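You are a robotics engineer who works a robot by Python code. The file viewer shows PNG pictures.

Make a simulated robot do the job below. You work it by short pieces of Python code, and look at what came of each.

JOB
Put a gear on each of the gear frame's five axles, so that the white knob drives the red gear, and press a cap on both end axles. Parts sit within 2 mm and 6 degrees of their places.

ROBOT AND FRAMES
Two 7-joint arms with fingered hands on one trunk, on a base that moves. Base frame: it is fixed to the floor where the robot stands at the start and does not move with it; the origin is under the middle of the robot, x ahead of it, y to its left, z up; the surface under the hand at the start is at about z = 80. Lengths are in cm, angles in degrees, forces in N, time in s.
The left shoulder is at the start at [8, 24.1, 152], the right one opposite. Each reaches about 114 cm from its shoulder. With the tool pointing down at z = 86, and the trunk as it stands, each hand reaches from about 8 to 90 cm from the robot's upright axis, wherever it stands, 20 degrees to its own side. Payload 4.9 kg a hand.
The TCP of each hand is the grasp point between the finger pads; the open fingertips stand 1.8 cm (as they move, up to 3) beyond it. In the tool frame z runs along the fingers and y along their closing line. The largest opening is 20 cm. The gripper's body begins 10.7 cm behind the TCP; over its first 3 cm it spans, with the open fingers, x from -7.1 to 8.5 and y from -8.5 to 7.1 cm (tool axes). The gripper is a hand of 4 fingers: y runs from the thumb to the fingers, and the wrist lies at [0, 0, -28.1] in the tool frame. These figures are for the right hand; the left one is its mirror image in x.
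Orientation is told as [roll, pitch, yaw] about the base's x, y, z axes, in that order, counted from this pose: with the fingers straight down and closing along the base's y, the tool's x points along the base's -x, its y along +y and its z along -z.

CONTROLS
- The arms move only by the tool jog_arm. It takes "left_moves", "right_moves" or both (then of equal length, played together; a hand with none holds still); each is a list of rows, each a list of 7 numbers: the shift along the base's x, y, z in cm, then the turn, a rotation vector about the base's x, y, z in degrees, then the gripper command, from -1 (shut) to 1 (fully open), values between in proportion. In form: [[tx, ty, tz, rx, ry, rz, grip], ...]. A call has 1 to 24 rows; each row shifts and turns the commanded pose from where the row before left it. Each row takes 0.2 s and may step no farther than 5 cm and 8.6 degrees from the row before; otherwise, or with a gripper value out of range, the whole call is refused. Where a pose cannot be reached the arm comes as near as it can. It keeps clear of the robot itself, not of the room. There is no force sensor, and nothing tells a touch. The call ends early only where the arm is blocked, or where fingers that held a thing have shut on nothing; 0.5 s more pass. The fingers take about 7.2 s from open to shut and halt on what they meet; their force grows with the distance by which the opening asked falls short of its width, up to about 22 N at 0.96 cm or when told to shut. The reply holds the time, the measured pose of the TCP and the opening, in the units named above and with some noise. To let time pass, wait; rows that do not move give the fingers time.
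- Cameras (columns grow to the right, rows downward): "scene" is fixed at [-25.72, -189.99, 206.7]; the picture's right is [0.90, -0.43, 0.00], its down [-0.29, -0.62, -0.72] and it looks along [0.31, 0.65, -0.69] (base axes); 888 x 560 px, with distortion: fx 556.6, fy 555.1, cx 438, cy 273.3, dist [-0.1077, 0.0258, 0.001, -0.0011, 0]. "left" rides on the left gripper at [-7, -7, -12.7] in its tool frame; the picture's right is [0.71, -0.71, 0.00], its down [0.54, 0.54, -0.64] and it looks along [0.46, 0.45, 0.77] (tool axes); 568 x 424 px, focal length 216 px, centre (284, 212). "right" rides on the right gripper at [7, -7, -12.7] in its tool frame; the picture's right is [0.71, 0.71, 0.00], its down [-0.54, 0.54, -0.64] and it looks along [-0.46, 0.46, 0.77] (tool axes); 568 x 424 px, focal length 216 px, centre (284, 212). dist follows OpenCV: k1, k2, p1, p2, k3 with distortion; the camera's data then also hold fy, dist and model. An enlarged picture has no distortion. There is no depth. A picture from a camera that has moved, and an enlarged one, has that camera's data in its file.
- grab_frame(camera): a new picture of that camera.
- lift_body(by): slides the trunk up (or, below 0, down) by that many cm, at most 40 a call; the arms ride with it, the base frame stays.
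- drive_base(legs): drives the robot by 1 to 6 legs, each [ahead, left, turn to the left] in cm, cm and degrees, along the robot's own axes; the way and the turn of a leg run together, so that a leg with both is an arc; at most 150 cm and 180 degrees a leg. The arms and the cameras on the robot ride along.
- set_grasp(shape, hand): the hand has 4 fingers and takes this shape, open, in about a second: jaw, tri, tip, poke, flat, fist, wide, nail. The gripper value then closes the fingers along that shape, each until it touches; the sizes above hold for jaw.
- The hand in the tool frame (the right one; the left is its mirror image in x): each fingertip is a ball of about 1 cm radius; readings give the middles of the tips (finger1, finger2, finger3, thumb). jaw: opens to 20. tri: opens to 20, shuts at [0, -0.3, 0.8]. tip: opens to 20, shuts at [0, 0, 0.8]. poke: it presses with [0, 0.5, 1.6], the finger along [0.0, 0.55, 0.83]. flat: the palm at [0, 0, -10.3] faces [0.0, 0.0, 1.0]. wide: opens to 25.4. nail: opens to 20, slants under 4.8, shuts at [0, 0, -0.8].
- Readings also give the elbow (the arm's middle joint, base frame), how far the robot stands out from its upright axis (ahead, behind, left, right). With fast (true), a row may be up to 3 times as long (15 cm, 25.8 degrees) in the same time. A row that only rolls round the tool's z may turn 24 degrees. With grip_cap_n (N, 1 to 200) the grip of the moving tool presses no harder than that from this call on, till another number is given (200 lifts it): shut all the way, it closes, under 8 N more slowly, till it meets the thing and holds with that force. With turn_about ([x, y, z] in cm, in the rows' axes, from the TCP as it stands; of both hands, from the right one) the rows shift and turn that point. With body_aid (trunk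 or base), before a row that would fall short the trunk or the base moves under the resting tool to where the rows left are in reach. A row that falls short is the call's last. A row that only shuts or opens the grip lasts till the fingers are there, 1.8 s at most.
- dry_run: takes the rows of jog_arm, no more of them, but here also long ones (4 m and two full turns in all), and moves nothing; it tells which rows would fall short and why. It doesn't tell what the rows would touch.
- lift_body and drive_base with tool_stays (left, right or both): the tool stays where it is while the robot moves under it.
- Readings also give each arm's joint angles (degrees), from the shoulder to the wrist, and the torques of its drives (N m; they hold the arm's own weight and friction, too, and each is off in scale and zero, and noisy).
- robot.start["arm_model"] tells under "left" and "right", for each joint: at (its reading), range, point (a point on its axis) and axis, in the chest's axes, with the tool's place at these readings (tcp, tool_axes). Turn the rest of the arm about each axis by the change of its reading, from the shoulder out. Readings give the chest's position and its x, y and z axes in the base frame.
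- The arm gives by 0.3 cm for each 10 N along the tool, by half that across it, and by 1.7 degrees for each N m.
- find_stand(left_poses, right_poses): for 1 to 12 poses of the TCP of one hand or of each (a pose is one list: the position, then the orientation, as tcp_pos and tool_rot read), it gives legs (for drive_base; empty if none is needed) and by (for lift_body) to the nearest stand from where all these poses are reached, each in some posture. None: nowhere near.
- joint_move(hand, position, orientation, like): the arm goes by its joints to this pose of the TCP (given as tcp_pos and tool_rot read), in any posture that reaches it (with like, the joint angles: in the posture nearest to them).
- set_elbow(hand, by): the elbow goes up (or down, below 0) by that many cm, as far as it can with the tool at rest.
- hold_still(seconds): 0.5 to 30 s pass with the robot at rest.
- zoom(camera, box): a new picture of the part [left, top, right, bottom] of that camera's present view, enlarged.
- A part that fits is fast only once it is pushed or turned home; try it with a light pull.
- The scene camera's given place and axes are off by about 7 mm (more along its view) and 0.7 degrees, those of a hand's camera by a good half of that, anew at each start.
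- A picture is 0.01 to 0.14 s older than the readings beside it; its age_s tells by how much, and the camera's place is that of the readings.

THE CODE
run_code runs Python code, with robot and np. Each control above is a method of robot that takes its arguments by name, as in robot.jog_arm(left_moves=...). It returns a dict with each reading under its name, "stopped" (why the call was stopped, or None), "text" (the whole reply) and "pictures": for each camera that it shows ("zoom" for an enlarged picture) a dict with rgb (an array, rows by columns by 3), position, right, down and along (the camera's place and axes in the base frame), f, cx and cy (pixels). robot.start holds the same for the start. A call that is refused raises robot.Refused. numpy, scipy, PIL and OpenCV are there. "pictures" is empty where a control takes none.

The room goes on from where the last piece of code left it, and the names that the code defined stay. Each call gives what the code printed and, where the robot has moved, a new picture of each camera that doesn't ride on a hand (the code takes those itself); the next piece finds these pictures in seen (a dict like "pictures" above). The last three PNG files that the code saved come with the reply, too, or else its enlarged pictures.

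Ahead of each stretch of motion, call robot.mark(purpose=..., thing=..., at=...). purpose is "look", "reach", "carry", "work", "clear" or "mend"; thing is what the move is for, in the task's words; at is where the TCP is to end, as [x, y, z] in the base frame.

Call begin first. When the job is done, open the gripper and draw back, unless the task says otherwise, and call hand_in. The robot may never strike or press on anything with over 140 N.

Request:
begin()

```text
The code runs in /workdir/runs/start0.
clock: 0.0
left_tcp_pos: [33.54, 36.81, 107.76]
left_tool_rot: [-0.1, 0.1, 0.0]
left_grip_width: 19.97
left_shape: jaw
left_fingertips: [[-10.97, 0.1, 0.83], [-0.03, 11.05, 0.78], [11.03, 0.02, 0.84], [0.03, -11.01, 0.81]]
left_joint angles: [-67.5, -47.6, 69.5, 147.1, 49.8, -115.1, 123.3]
left_joint torques: [-0.89, -20.57, 7.44, 8.46, 0.21, 0.26, -0.29]
left_elbow: [-0.7, 55.15, 120.83]
right_tcp_pos: [67.75, 0.94, 112.74]
right_tool_rot: [0.0, 0.1, -0.1]
right_grip_width: 19.96
right_shape: jaw
right_fingertips: [[10.87, -0.12, 0.81], [0.0, 10.96, 0.83], [-10.84, 0.04, 0.83], [-0.01, -10.97, 0.75]]
right_joint angles: [14.7, 51.5, -59.3, 92.9, 48.0, -115.4, -32.7]
right_joint torques: [1.46, 26.69, 8.27, 11.43, 0.07, 0.2, 0.25]
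right_elbow: [44.1, -29.95, 125.75]
trunk travel left (down, up): [-53.7, 30.3]
robot x, y, heading: [0.0, 0.37, -0.2]
stands out: [79.8, 30.0, 64.5, 38.0]
chest position: [0.53, 0.15, 152.1]
chest axes: [[1.0, 0.0, -0.0032], [0.0, 1.0, -0.0015], [0.0032, 0.0015, 1.0]]
at 0 s; pictures: scene
```

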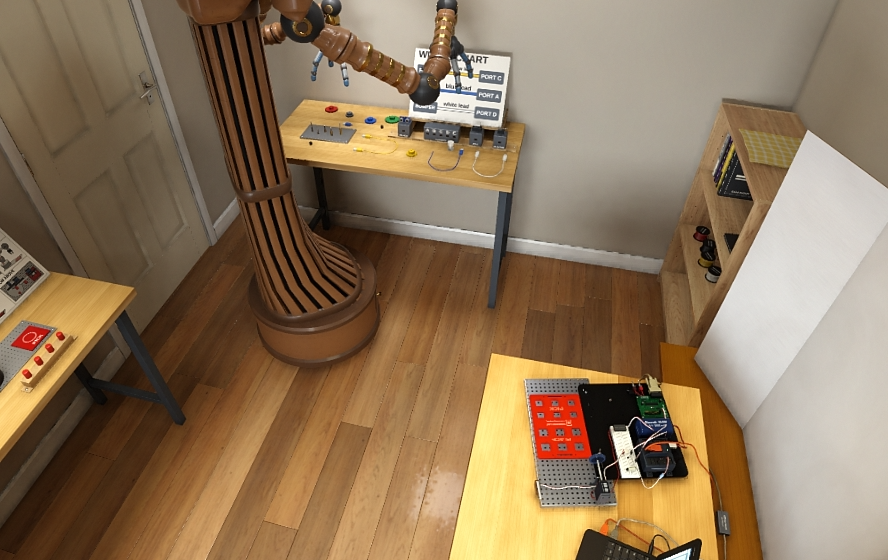

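```python
from PIL import Image
import cv2
def save(p,name,scale=1):
    im=Image.fromarray(p['rgb'])
    if scale!=1: im=im.resize((int(im.width*scale),int(im.height*scale)),Image.LANCZOS)
    im.save(name)
z=robot.zoom(camera='scene',box=[280,85,440,185]); print(z['text'])
save(z['pictures']['zoom'],'z.png')
Z0=z['pictures']['zoom']
l=robot.grab_frame(camera='left'); r=robot.grab_frame(camera='right')
print(l['text'])
L0=l['pictures']['left'];R0=r['pictures']['right']
save(L0,'l.png',2);save(R0,'r.png',2)
print({k:v for k,v in L0.items() if k!='rgb'})
print({k:v for k,v in Z0.items() if k!='rgb'})
print(robot.start['arm_model'])
```

```text
5.40 times; it has an f, cx and cy of its own
taken
{'position': array([ 40.6 ,  29.98, 120.31]), 'right': array([-0.7083, -0.7059,  0.0032]), 'down': array([-0.5385,  0.5432,  0.6441]), 'along': array([-0.4564,  0.4545, -0.7649]), 'f': 216.3, 'cx': 284.0, 'cy': 212.0, 'age_s': 0.034}
{'position': array([ -25.72, -189.99,  206.7 ]), 'right': array([ 0.9046, -0.4262,  0.    ]), 'down': array([-0.2944, -0.6247, -0.7232]), 'along': array([ 0.3083,  0.6543, -0.6906]), 'f': 3006.3, 'cx': 873.7, 'cy': 1042.0, 'age_s': 0.029}
{'left': {'at': [-67.52, -47.6, 69.47, 147.12, 49.82, -115.15, 123.33], 'range': [[-107.0, 107.0], [-66.0, 124.0], [-147.0, 147.0], [2.0, 147.0], [-164.0, 164.0], [-115.0, 115.0], [-172.0, 172.0]], 'point': [[7.47, 23.85, 11.11], [7.51, 23.86, 0.08], [3.75, 33.03, -8.97], [-1.06, 55.0, -31.13], [11.6, 50.45, -27.89], [32.78, 36.47, -15.89], [32.81, 36.48, -22.89]], 'axis': [[-0.0032, -0.0015, 1.0], [-0.924, -0.3824, -0.0036], [0.2802, -0.6834, 0.6742], [-0.0803, -0.7165, -0.6929], [-0.7546, 0.4979, -0.4274], [-0.5494, -0.8355, -0.0034], [-0.0042, -0.0014, 1.0]], 'slides': [False, False, False, False, False, False, False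], 'tcp': [32.9, 36.51, -43.96], 'tool_axes': [[-1.0, -0.0001, -0.0042], [-0.0001, 1.0, 0.0014], [0.0042, 0.0014, -1.0]]}, 'right': {'at': [14.67, 51.46, -59.26, 92.92, 48.04, -115.44, -32.7], 'range': [[-107.0, 107.0], [-66.0, 124.0], [-147.0, 147.0], [2.0, 147.0], [-164.0, 164.0], [-115.0, 115.0], [-172.0, 172.0]], 'point': [[7.47, -24.34, 11.03], [7.51, -24.33, 0.0], [17.69, -26.97, -8.33], [43.61, -30.03, -26.1], [53.26, -20.66, -22.85], [66.88, 0.65, -10.68], [66.92, 0.66, -17.68]], 'axis': [[0.0032, 0.0015, -1.0], [-0.2532, -0.9674, -0.0023], [0.7587, -0.1971, -0.6209], [0.3865, -0.6311, 0.6725], [0.4852, 0.7593, 0.4337], [0.8417, -0.54, 0.0038], [0.0056, 0.0017, -1.0]], 'slides': [False, False, False, False, False, False, False], 'tcp': [67.04, 0.7, -38.75], 'tool_axes': [[-1.0, -0.0002, -0.0056], [-0.0002, 1.0, 0.0017], [0.0056, 0.0017, -1.0]]}}
at 0 s; pictures: z.png, l.png, r.png
```

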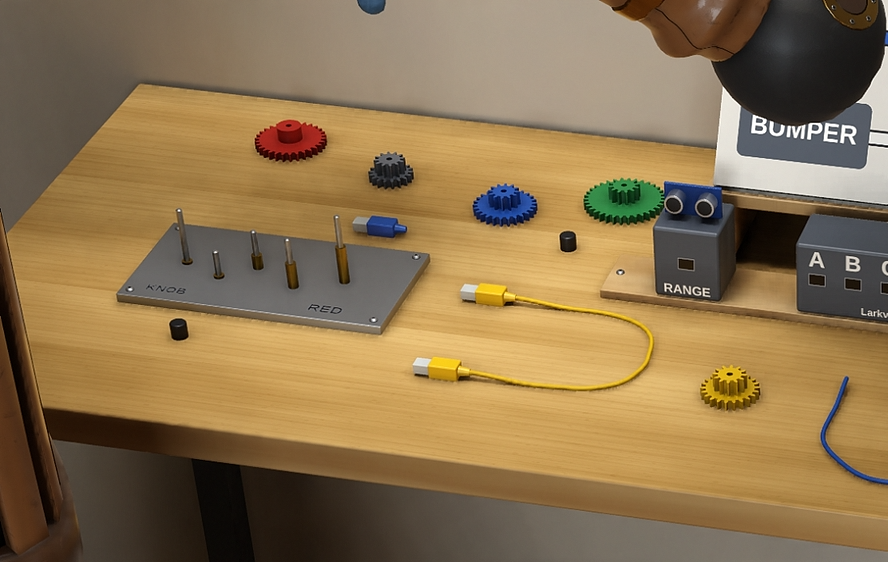

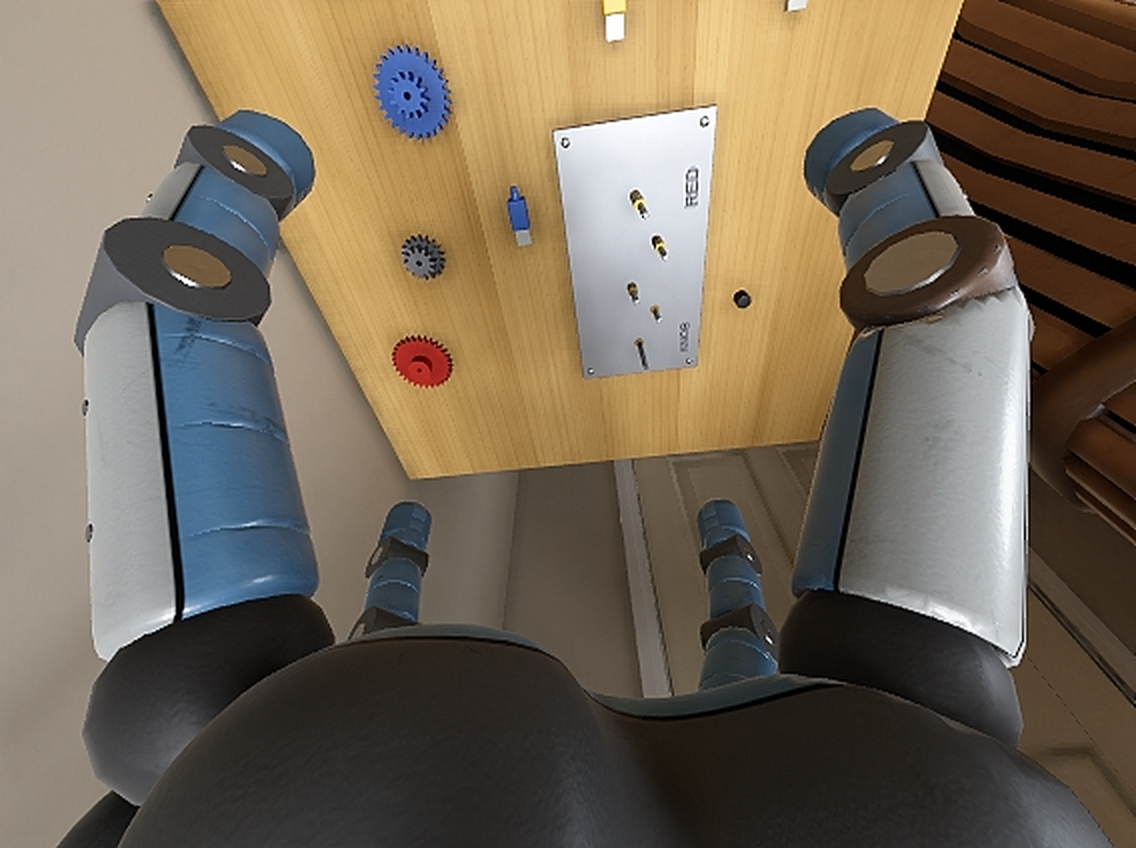

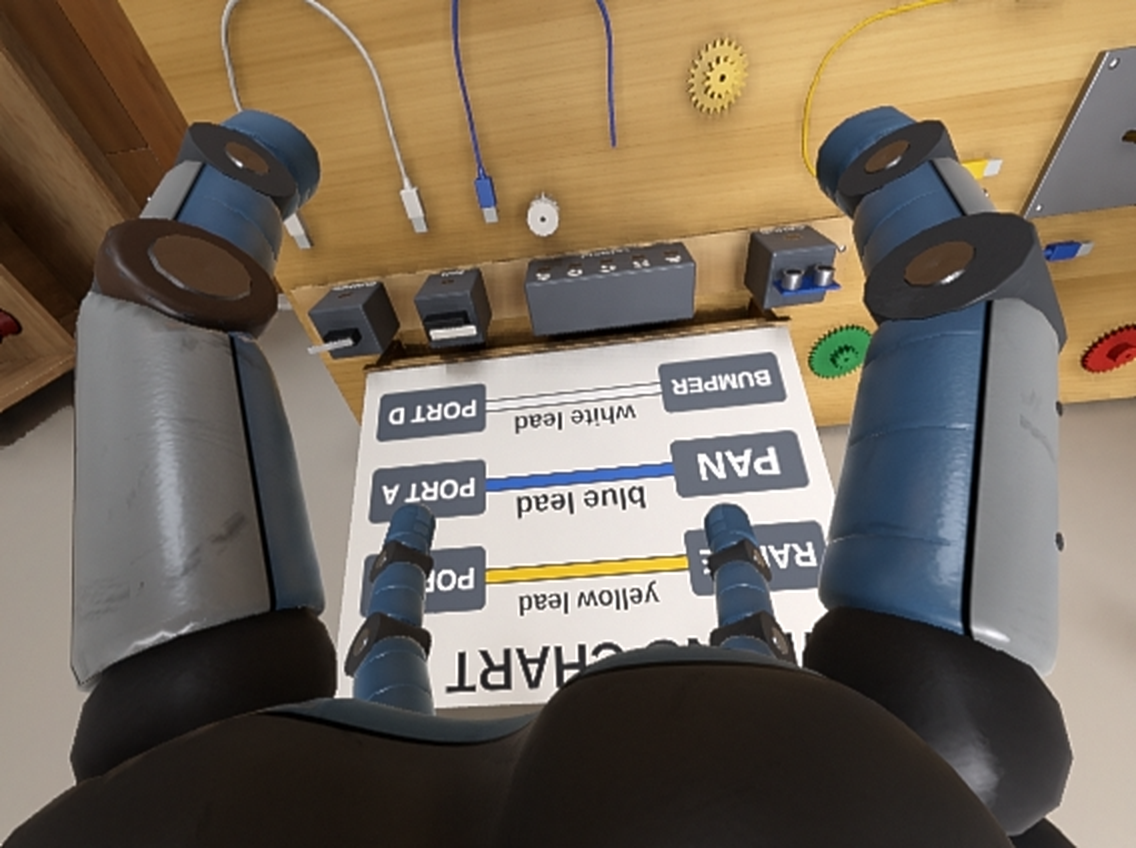

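```python
def zm(cam,box,name=None):
    p=robot.zoom(camera=cam,box=[float(b) for b in box])['pictures']['zoom']
    if name: save(p,name)
    return p
Z1=zm('scene',[390,95,530,195],'a.png')
ZL1=zm('left',[270,45,380,195],'b.png')
ZL2=zm('left',[170,15,280,205],'c.png')
print(Z1['rgb'].shape,ZL1['rgb'].shape,ZL1['f'])
```

```text
(562, 888, 3) (424, 568, 3) 611.5
at 0 s; pictures: a.png, b.png, c.png
```

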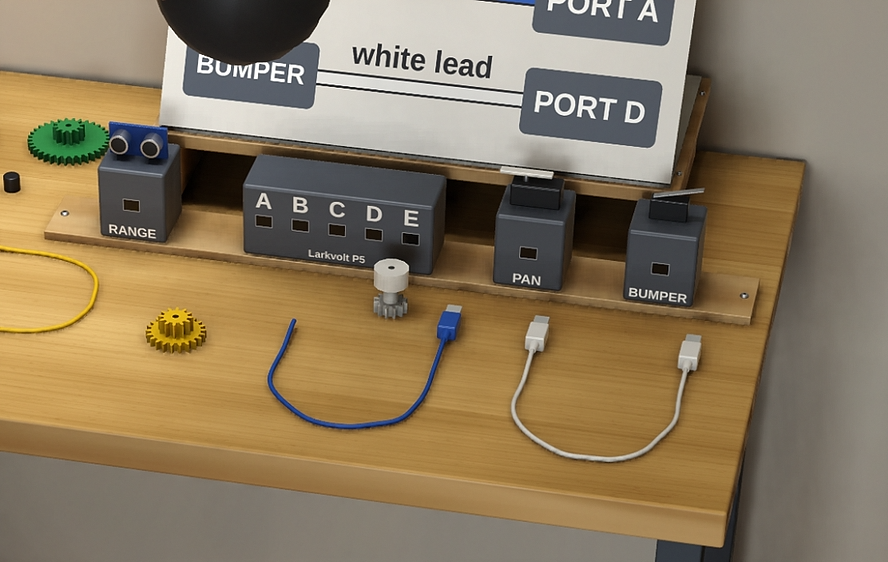

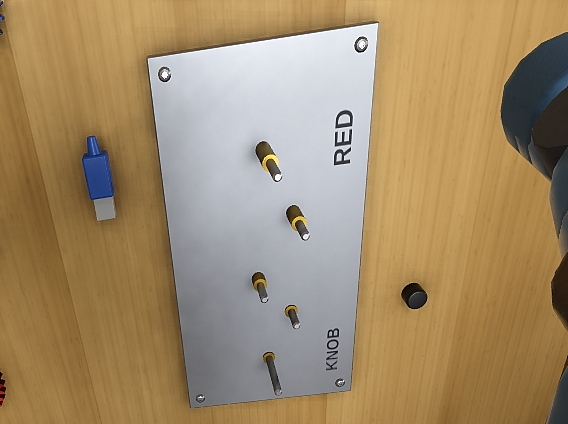

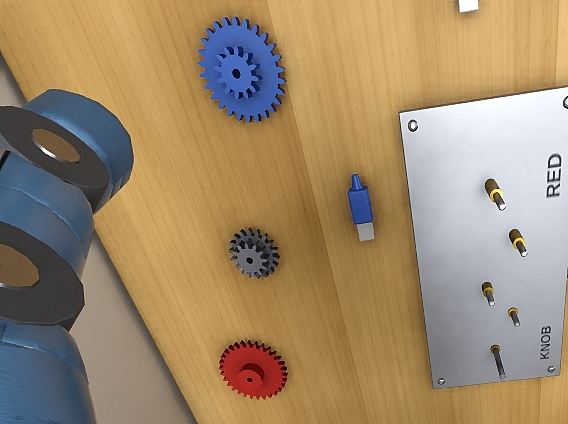

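```python
def zc(cam,u,v,k=6):
    W,H=(888,560) if cam=='scene' else (568,424)
    w,h=W/k/2,H/k/2
    u=min(max(u,w),W-w);v=min(max(v,h),H-h)
    return zm(cam,[u-w,v-h,u+w,v+h])
def ray(p,u,v):
    d=np.array(p['along'])+np.array(p['right'])*(u-p['cx'])/p['f']+np.array(p['down'])*(v-p['cy'])/p['f']
    return np.array(p['position'],float),d/np.linalg.norm(d)
def onz(p,u,v,z):
    o,d=ray(p,u,v); return o+d*(z-o[2])/d[2]
def proj(p,X):
    d=np.asarray(X,float)-p['position']
    a=d@p['along']
    return np.stack([p['cx']+p['f']*(d@p['right'])/a,p['cy']+p['f']*(d@p['down'])/a],-1)
def tri(obs):
    A=np.zeros((3,3));b=np.zeros(3);rs=[]
    for p,u,v in obs:
        o,d=ray(p,u,v);M=np.eye(3)-np.outer(d,d);A+=M;b+=M@o;rs.append((o,M))
    X=np.linalg.solve(A,b)
    return X,[float(np.linalg.norm(M@(X-o))) for o,M in rs]
def mosaic(ps,name,cols=2,scale=1):
    ims=[p['rgb'] if isinstance(p,dict) else p for p in ps]
    h=max(i.shape[0] for i in ims);w=max(i.shape[1] for i in ims)
    rows=(len(ims)+cols-1)//cols
    M=np.zeros((rows*h,cols*w,3),np.uint8)
    for k,i in enumerate(ims): M[k//cols*h:k//cols*h+i.shape[0],k%cols*w:k%cols*w+i.shape[1]]=i
    save({'rgb':M},name,scale)
G={}
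G['blue']=zc('left',206,46);G['grey']=zc('left',212,128);G['red']=zc('left',211,181)
G['yellow']=zc('right',359,38);G['knob']=zc('right',272,107);G['green']=zc('right',420,176)
mosaic(list(G.values()),'a.png',3)
A1=zc('left',324,113);A2=zc('left',324,160)
mosaic([A1,A2],'b.png',2,1.5)
S1=zc('scene',335,130);save(S1,'c.png',2)
```

```text
at 0 s; pictures: a.png, b.png, c.png
```

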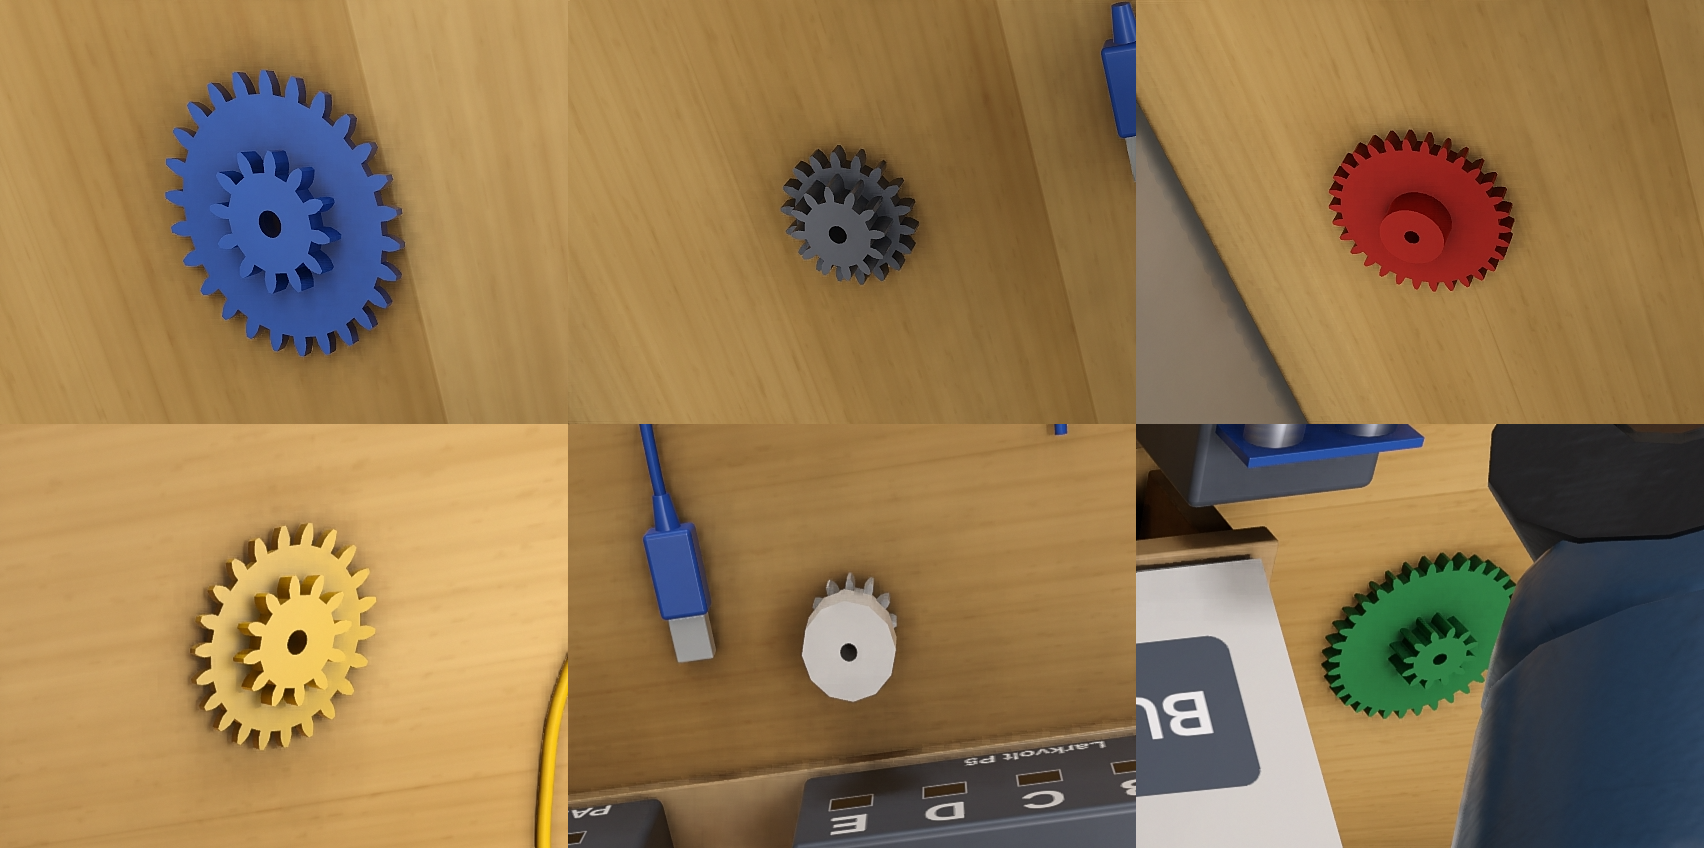

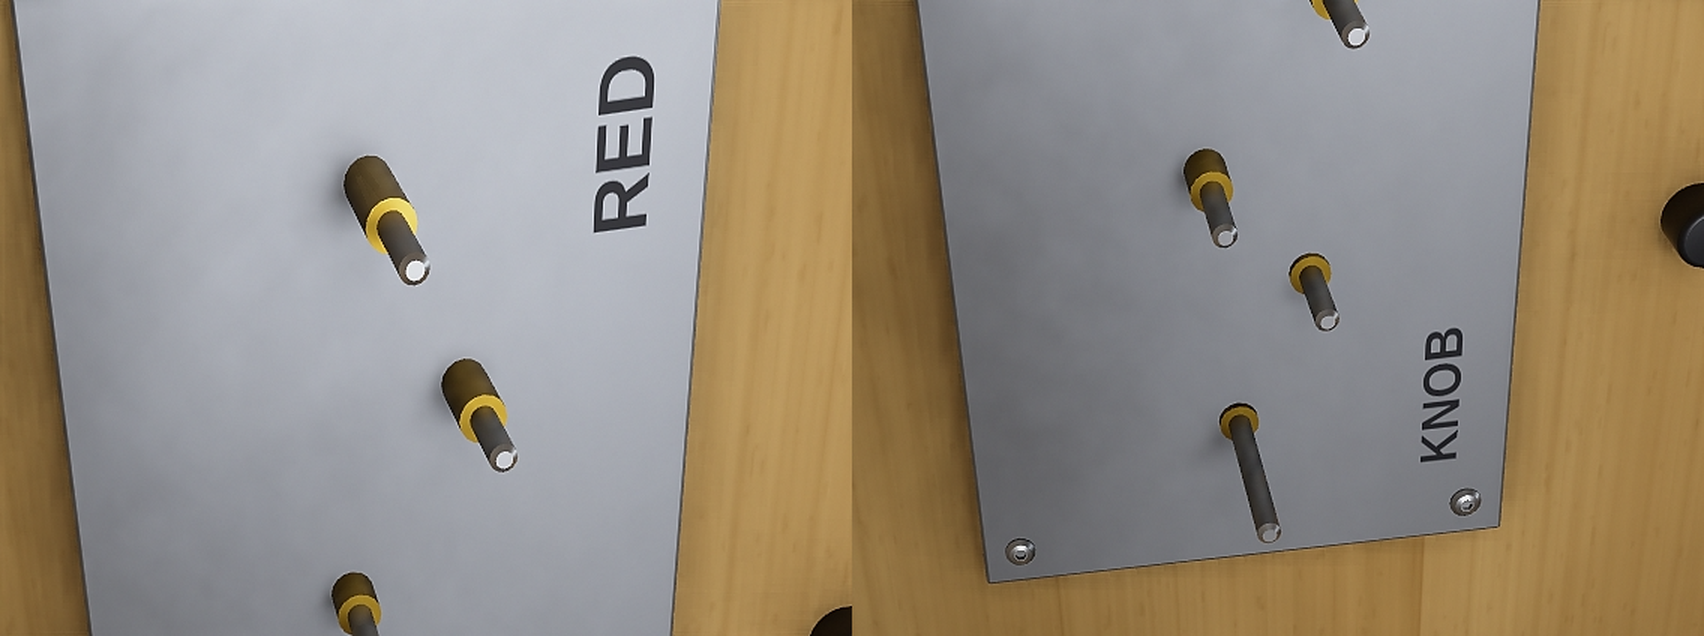

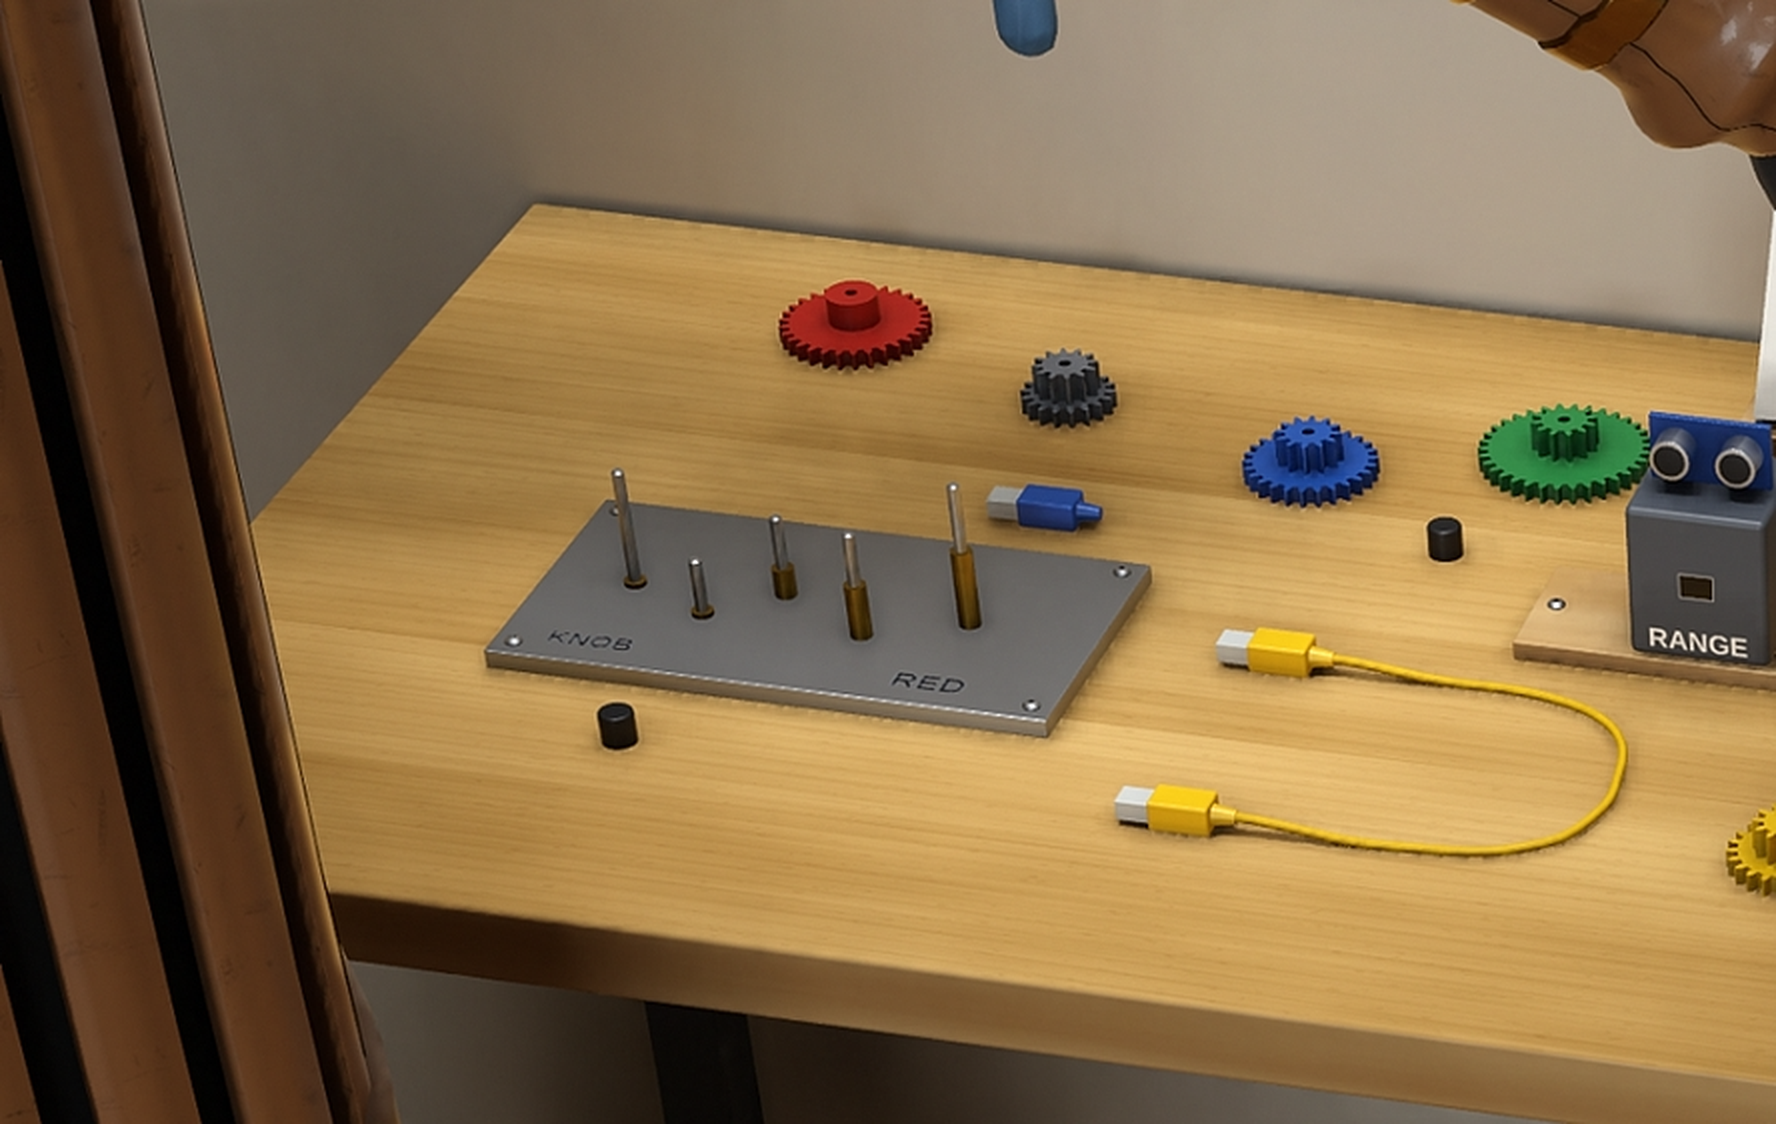

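```python
from scipy.optimize import least_squares
from scipy.spatial.transform import Rotation as Rot
np.set_printoptions(precision=2,suppress=True,linewidth=150)
O={}
def add(n,cam,p,u,v): O.setdefault(n,[]).append((cam,p,u,v))
for n,(u,v) in dict(t1=(617,471),t2=(695,561),t3=(775,518),t4=(848,535),t5=(952,486),s1=(635,580),s2=(702,610),s3=(783,566),s4=(855,584),s5=(961,550),
   c1=(486,651),c2=(609,500),c3=(1151,566),c4=(1047,722),red=(850,292),grey=(1064,363),blue=(1308,431),green=(1564,418),cap1=(616,712),cap2=(1444,525)).items(): add(n,'scene',S1,u/2,v/2)
add('yellow','scene',Z0,730,374);add('knob','scene',Z1,392,267)
for n,(u,v) in dict(t5=(415,270),t4=(504,459),s5=(391,224),s4=(484,419)).items(): add(n,'left',A1,u/1.5,v/1.5)
for n,(u,v) in dict(t3=(1226,237),t2=(1328,321),t1=(1269,533),s3=(1211,190),s2=(1311,276),s1=(1239,424)).items(): add(n,'left',A2,(u-852)/1.5,v/1.5)
for n,(u,v) in dict(c1=(351,391),c2=(190,407),c3=(148,57),c4=(378,22),cap1=(417,298)).items(): add(n,'left',ZL1,u,v)
add('blue','left',G['blue'],270,224);add('grey','left',G['grey'],270,235);add('red','left',G['red'],276,237)
add('yellow','right',G['yellow'],297,218);add('knob','right',G['knob'],281,228);add('green','right',G['green'],304,235)
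RR=zc('right',520,80);RR2=zc('right',540,170)
mosaic([RR,RR2],'a.png',2,1.5)
for n,o in O.items():
    if len(o)>1: print(n,*tri([x[1:] for x in o]))
```

```text
t1 [19.17 40.66 84.67] [0.1641651639242257, 0.1641651639242085]
t2 [20.9  37.23 82.08] [0.15408221039283682, 0.15408221039283637]
t3 [24.32 37.38 83.04] [0.13569650111755133, 0.13569650111755321]
t4 [26.08 33.03 84.04] [0.11445289915586483, 0.11445289915585104]
t5 [30.21 32.08 85.6 ] [0.06609516427174704, 0.06609516427175813]
s1 [19.14 40.72 79.92] [0.15068740954160573, 0.1506874095416115]
s2 [20.88 37.27 79.92] [0.12156291899468526, 0.12156291899467901]
s3 [24.38 37.39 80.93] [0.09015760009429696, 0.09015760009431453]
s4 [26.09 33.03 81.93] [0.09099921152047787, 0.09099921152049396]
s5 [30.25 32.09 82.85] [0.03847951636657656, 0.03847951636656744]
c1 [12.39 38.03 79.86] [0.1939738341150083, 0.19397383411500982]
c2 [20.06 47.98 79.65] [0.17680904561615068, 0.17680904561614116]
c3 [38.28 33.69 79.46] [0.027371808083219172, 0.027371808083213035]
c4 [30.63 23.81 79.6 ] [0.0030467774980876368, 0.0030467774980845234]
red [33.84 59.6  80.35] [0.16589247597763856, 0.16589247597765808]
grey [40.09 49.71 80.29] [0.022670036763388756, 0.022670036763374434]
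blue [47.3  39.7  80.42] [0.13396282946978097, 0.1339628294698039]
green [56.77 36.71 80.59] [0.4682341036600016, 0.46823410365998075]
cap1 [15.64 30.49 80.26] [0.04933408143775512, 0.04933408143776585]
yellow [52.75  3.5  80.74] [0.1329769352019515, 0.13297693520196813]
knob [70.28  0.39 82.36] [0.09684832780173398, 0.09684832780175717]
at 0 s; pictures: a.png
```

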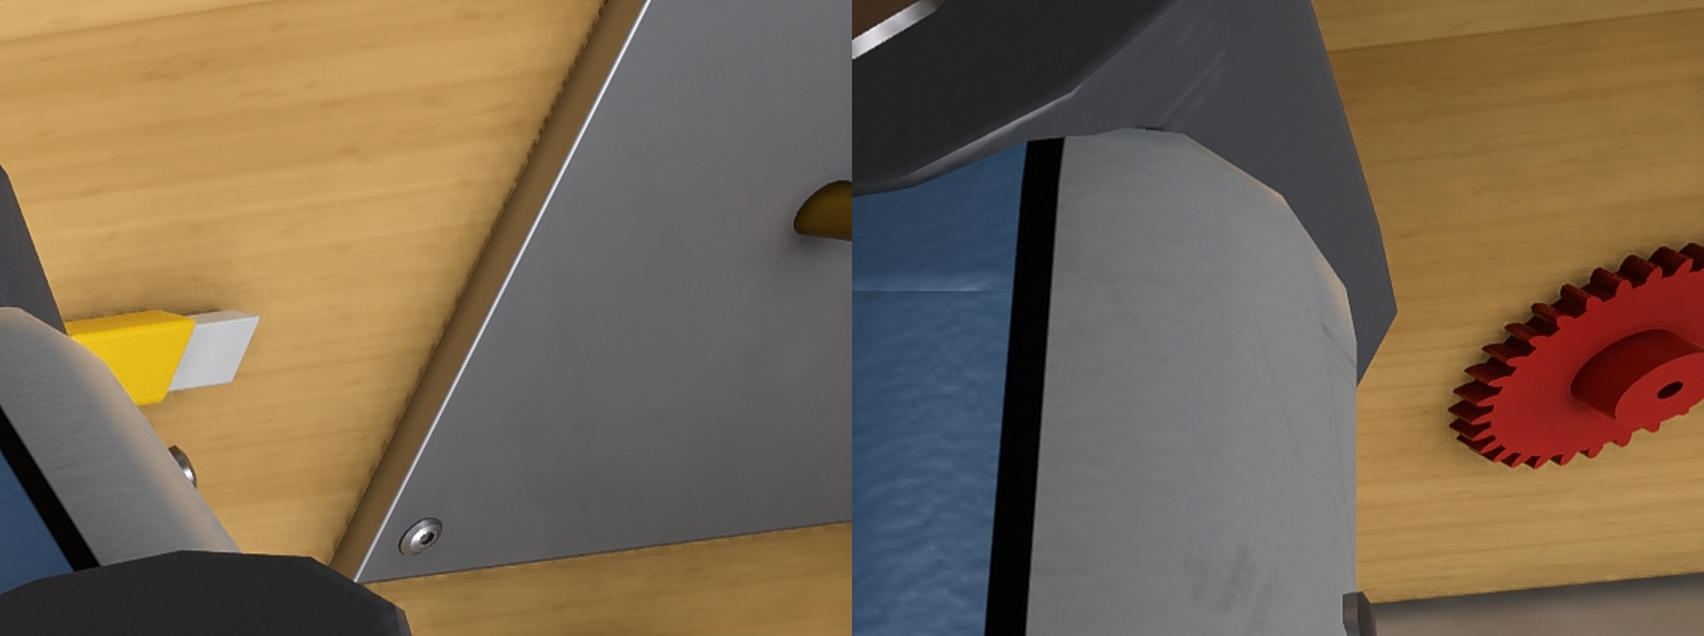

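```python
def rect(p,c,half=4,res=60):
    n=int(2*half*res); g=(np.arange(n)+.5)/res-half
    X,Y=np.meshgrid(g,-g)
    P=np.stack([X+c[0],Y+c[1],np.full_like(X,c[2])],-1)
    uv=proj(p,P).astype(np.float32)
    return cv2.remap(p['rgb'],uv[...,0],uv[...,1],cv2.INTER_CUBIC)
P0={n:tri([x[1:] for x in o])[0] for n,o in O.items() if len(o)>1}
mosaic([rect(G[n],onz(G[n],*O[n][1][2:],81.3 if n!='knob' else 83.3)-[0,0,1.2]) for n in G],'a.png',3)
for i in range(5):
    r=robot.grab_frame(camera='left');p=r['pictures']['left'];print(p['position'],np.array(p['along'])*100,np.array(p['right'])*100)
print(r.keys())
mosaic([zc('left',203,275),zc('left',362,275),zc('left',130,85),zc('left',430,85)],'b.png',2)
save(zc('scene',335,50),'c.png',1.5)
```

```text
[ 40.6   29.98 120.31] [-45.64  45.45 -76.49] [-70.83 -70.59   0.32]
[ 40.6   29.98 120.31] [-45.64  45.45 -76.49] [-70.83 -70.59   0.32]
[ 40.6   29.98 120.31] [-45.64  45.45 -76.49] [-70.83 -70.59   0.32]
[ 40.6   29.98 120.31] [-45.64  45.45 -76.49] [-70.83 -70.59   0.32]
[ 40.6   29.98 120.31] [-45.64  45.45 -76.49] [-70.83 -70.59   0.32]
dict_keys(['stopped', 'text', 'taken', 'pictures'])
at 0 s; pictures: a.png, b.png, c.png
```

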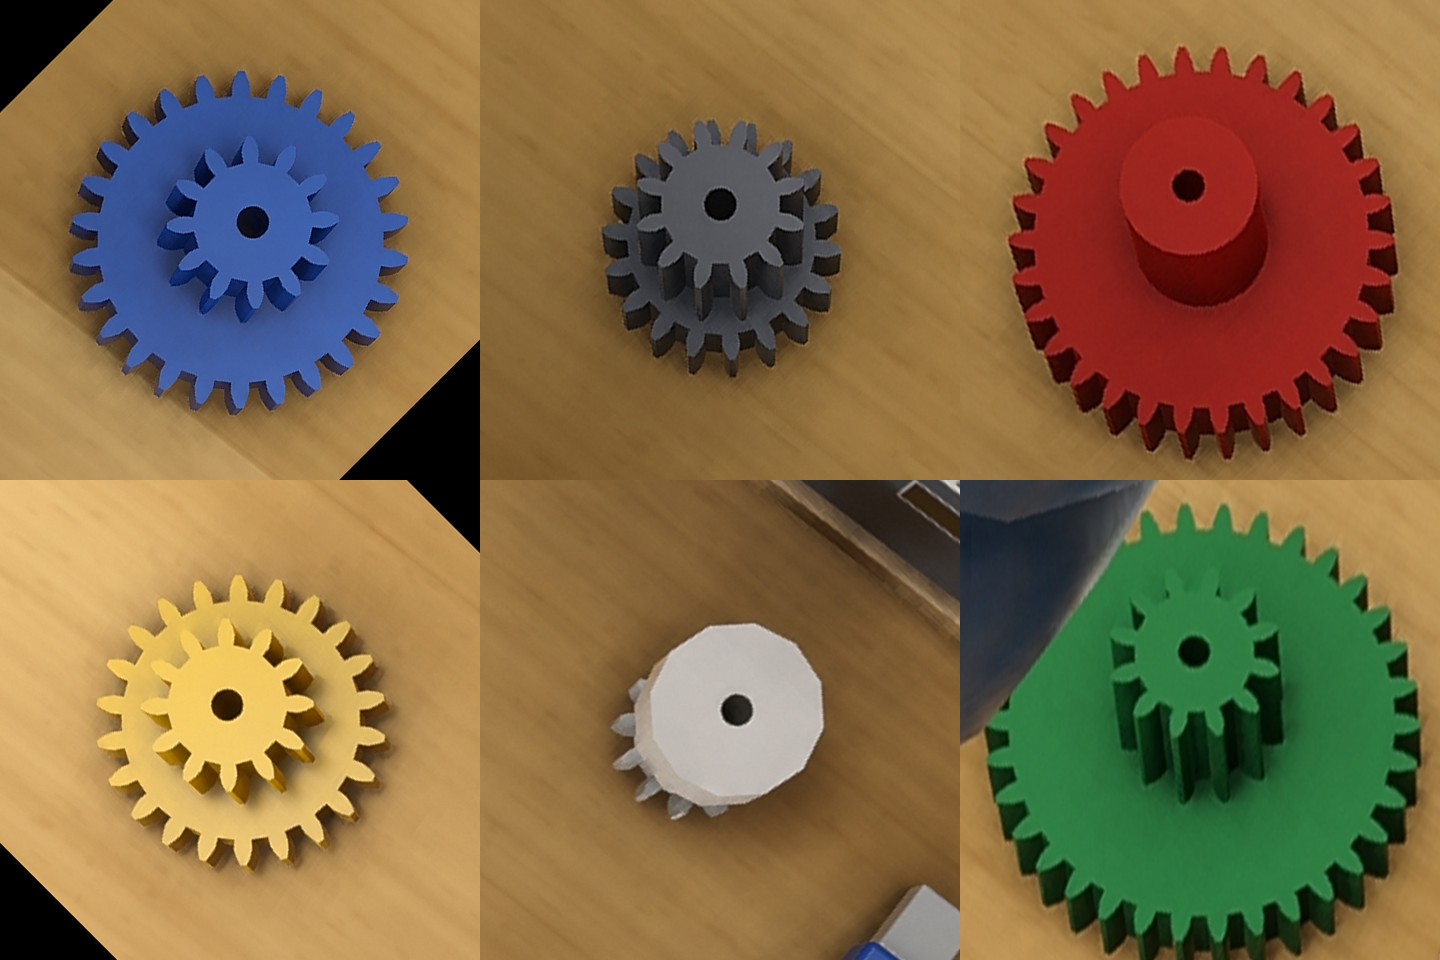

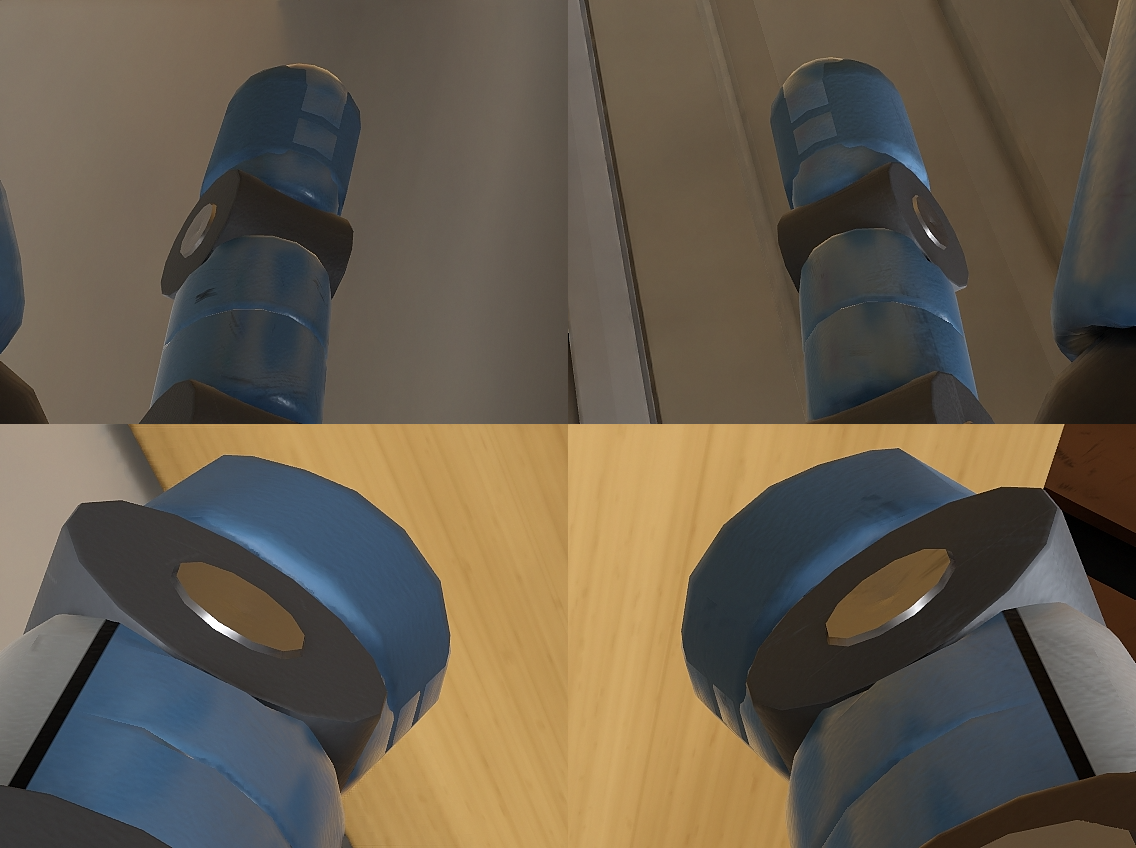

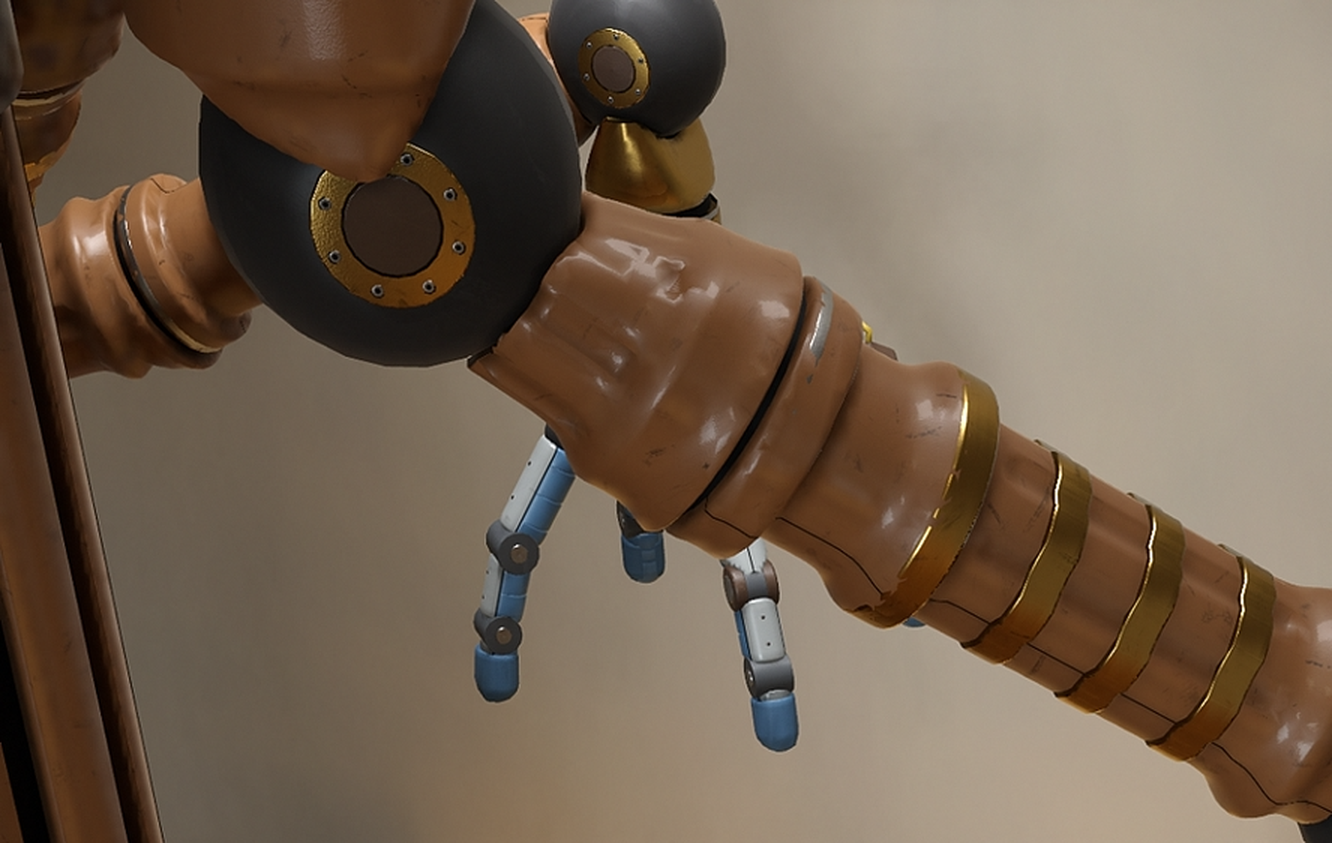

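```python
from scipy.optimize import minimize
from scipy.ndimage import map_coordinates, gaussian_filter
NT=dict(blue=26,yellow=22,green=34,red=30,grey=18,knob=12)
TOOTH=[(-0.25,0.115),(-0.08,0.135),(0.04,0.115),(0.2,0.04)]
def gear_poly(N,ph):
    r=N*0.1;pts=[]
    for k in range(N):
        a=np.radians(ph)+2*np.pi*k/N;e=np.array([np.cos(a),np.sin(a)]);t=np.array([-e[1],e[0]])
        for d,w in TOOTH: pts.append(e*(r+d)-t*w)
        for d,w in TOOTH[::-1]: pts.append(e*(r+d)+t*w)
    return np.array(pts)
def circ(r,n=36,ph=0):
    a=np.arange(n)*2*np.pi/n+np.radians(ph);return np.stack([r*np.cos(a),r*np.sin(a)],1)
def samples(poly,z,m=2):
    q=np.roll(poly,-1,0);P=[];T=[]
    for s in (np.arange(m)+.5)/m:
        P.append(poly+(q-poly)*s);T.append(q-poly)
    P=np.vstack(P);T=np.vstack(T);T/=np.linalg.norm(T,axis=1)[:,None]
    return np.c_[P,np.full(len(P),z)],np.c_[T,np.zeros(len(T))]
def grads(p,s):
    key=('g',s)
    if key not in p:
        I=np.sqrt(p['rgb'].astype(np.float32)+4)
        I=cv2.GaussianBlur(I,(0,0),s)
        gy,gx=np.gradient(I,axis=(0,1));p[key]=np.dstack([gx,gy]).astype(np.float32)*s
    return p[key]
def bil(A,uv):
    H,W=A.shape[:2];u=uv[:,0]-.5;v=uv[:,1]-.5
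    ok=(u>=0)&(v>=0)&(u<W-1)&(v<H-1)
    u=np.clip(u,0,W-1.001);v=np.clip(v,0,H-1.001);i=v.astype(int);j=u.astype(int);a=(u-j)[:,None];b=(v-i)[:,None]
    return ((A[i,j]*(1-a)+A[i,j+1]*a)*(1-b)+(A[i+1,j]*(1-a)+A[i+1,j+1]*a)*b)*ok[:,None]
def escore(p,P,T,s,sh=(0,0)):
    uv=proj(p,P);t=proj(p,P+T*.01)-uv;t/=np.linalg.norm(t,axis=1)[:,None]+1e-12
    g=bil(grads(p,s),uv+sh)
    gn=np.linalg.norm(g[:,:3]*t[:,1:2]-g[:,3:]*t[:,0:1],axis=1);gt=np.linalg.norm(g[:,:3]*t[:,0:1]+g[:,3:]*t[:,1:2],axis=1)
    return np.mean(np.sqrt(np.maximum(gn-gt,0)+.01))
def overlay(p,P,col=(255,0,255),k=2,im=None,sh=(0,0)):
    if im is None: im=cv2.resize(p['rgb'],None,fx=k,fy=k,interpolation=cv2.INTER_CUBIC)
    for u,v in (proj(p,np.atleast_2d(P))+sh)*k:
        if abs(u)<1e4 and abs(v)<1e4: cv2.circle(im,(int(u),int(v)),1,col,-1)
    return im
def nm(f,x0,st):
    x0=np.array(x0,float);S=np.vstack([x0,x0+np.diag(st)])
    return minimize(f,x0,method='Nelder-Mead',options=dict(initial_simplex=S,xatol=1e-3,fatol=1e-6,maxfev=1500))
def fit_ring(p,N,c,rng=0.3,freez=True):
    # toothed outline on a level plane; returns centre, phase
    c=np.array(c,float);best=(-1,)
    for ph in np.arange(0,360/N,360/N/8):
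        P,T=samples(gear_poly(N,ph),0,1)
        for dx in np.arange(-rng,rng+.01,.075):
            for dy in np.arange(-rng,rng+.01,.075):
                s=escore(p,P+c+[dx,dy,0],T,2.0)
                if s>best[0]: best=(s,dx,dy,ph)
    d=c-p['position'];d=d/d[2]
    x=[best[1],best[2],0,best[3]]
    P0_,T0_=samples(gear_poly(N,0),0,2)
    def mk(x):
        R=Rot.from_euler('z',x[3],degrees=True).as_matrix()
        return P0_@R.T+c+[x[0],x[1],0]+d*x[2]*freez,T0_@R.T
    for s in (2.0,1.0):
        r=nm(lambda x:-escore(p,*mk(x),s),x,[.04,.04,.3,1]);x=r.x
    return c+[x[0],x[1],0]+d*x[2]*freez,x[3]%(360/N),-r.fun,mk(x)[0]
ims=[];F0={}
for n in ['blue','grey','red','yellow','green']:
    p=G[n];top=onz(p,*O[n][1][2:],81.4)
    c,ph,s,P=fit_ring(p,NT[n],top-[0,0,1.3])
    im=overlay(p,P)
    # height of top from hole ray
    o,d=ray(p,*O[n][1][2:]);t=((c-o)[:2]@d[:2])/(d[:2]@d[:2]);h=o+t*d
    print(n,c,round(ph,1),round(s,2),'top',h)
    F0[n]=(c,ph)
    if n!='red':
        c2,ph2,s2,P2=fit_ring(p,12,h,.1,False);print('   pinion',c2,ph2,s2);overlay(p,P2,(0,255,255),im=im);F0[n]+=(ph2,)
    ims.append(im[100:750,280:850])
mosaic(ims,'a.png',3)
SS=[zc('scene',370,118),zc('scene',430,150)]
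mosaic([cv2.resize(S1['rgb'][130:260,380:700],None,fx=5,fy=5,interpolation=cv2.INTER_CUBIC),cv2.resize(SS[1]['rgb'][210:340,280:600],None,fx=5,fy=5,interpolation=cv2.INTER_CUBIC)],'b.png',1)
```

```text
blue [47.21 39.37 80.5 ] 6.8 1.13 top [47.21 39.36 81.69]
   pinion [47.21 39.37 81.69] 2.16318894004164 1.1741789807183396
grey [40.09 49.06 80.45] 15.2 0.92 top [40.08 49.06 81.63]
   pinion [40.09 49.07 81.63] 15.108062222567028 1.1518804787346728
red [33.93 58.69 80.56] 11.9 1.06 top [33.93 58.69 81.74]
yellow [52.86  3.33 80.77] 9.2 1.28 top [52.85  3.32 81.94]
   pinion [52.85  3.33 81.94] 1.0733496339349062 1.2834970233230463
green [56.62 35.83 80.85] 9.9 0.93 top [56.6  35.83 82.05]
   pinion [56.61 35.85 82.05] 17.074578324116487 1.0109215410184846
at 0 s; pictures: a.png, b.png
```

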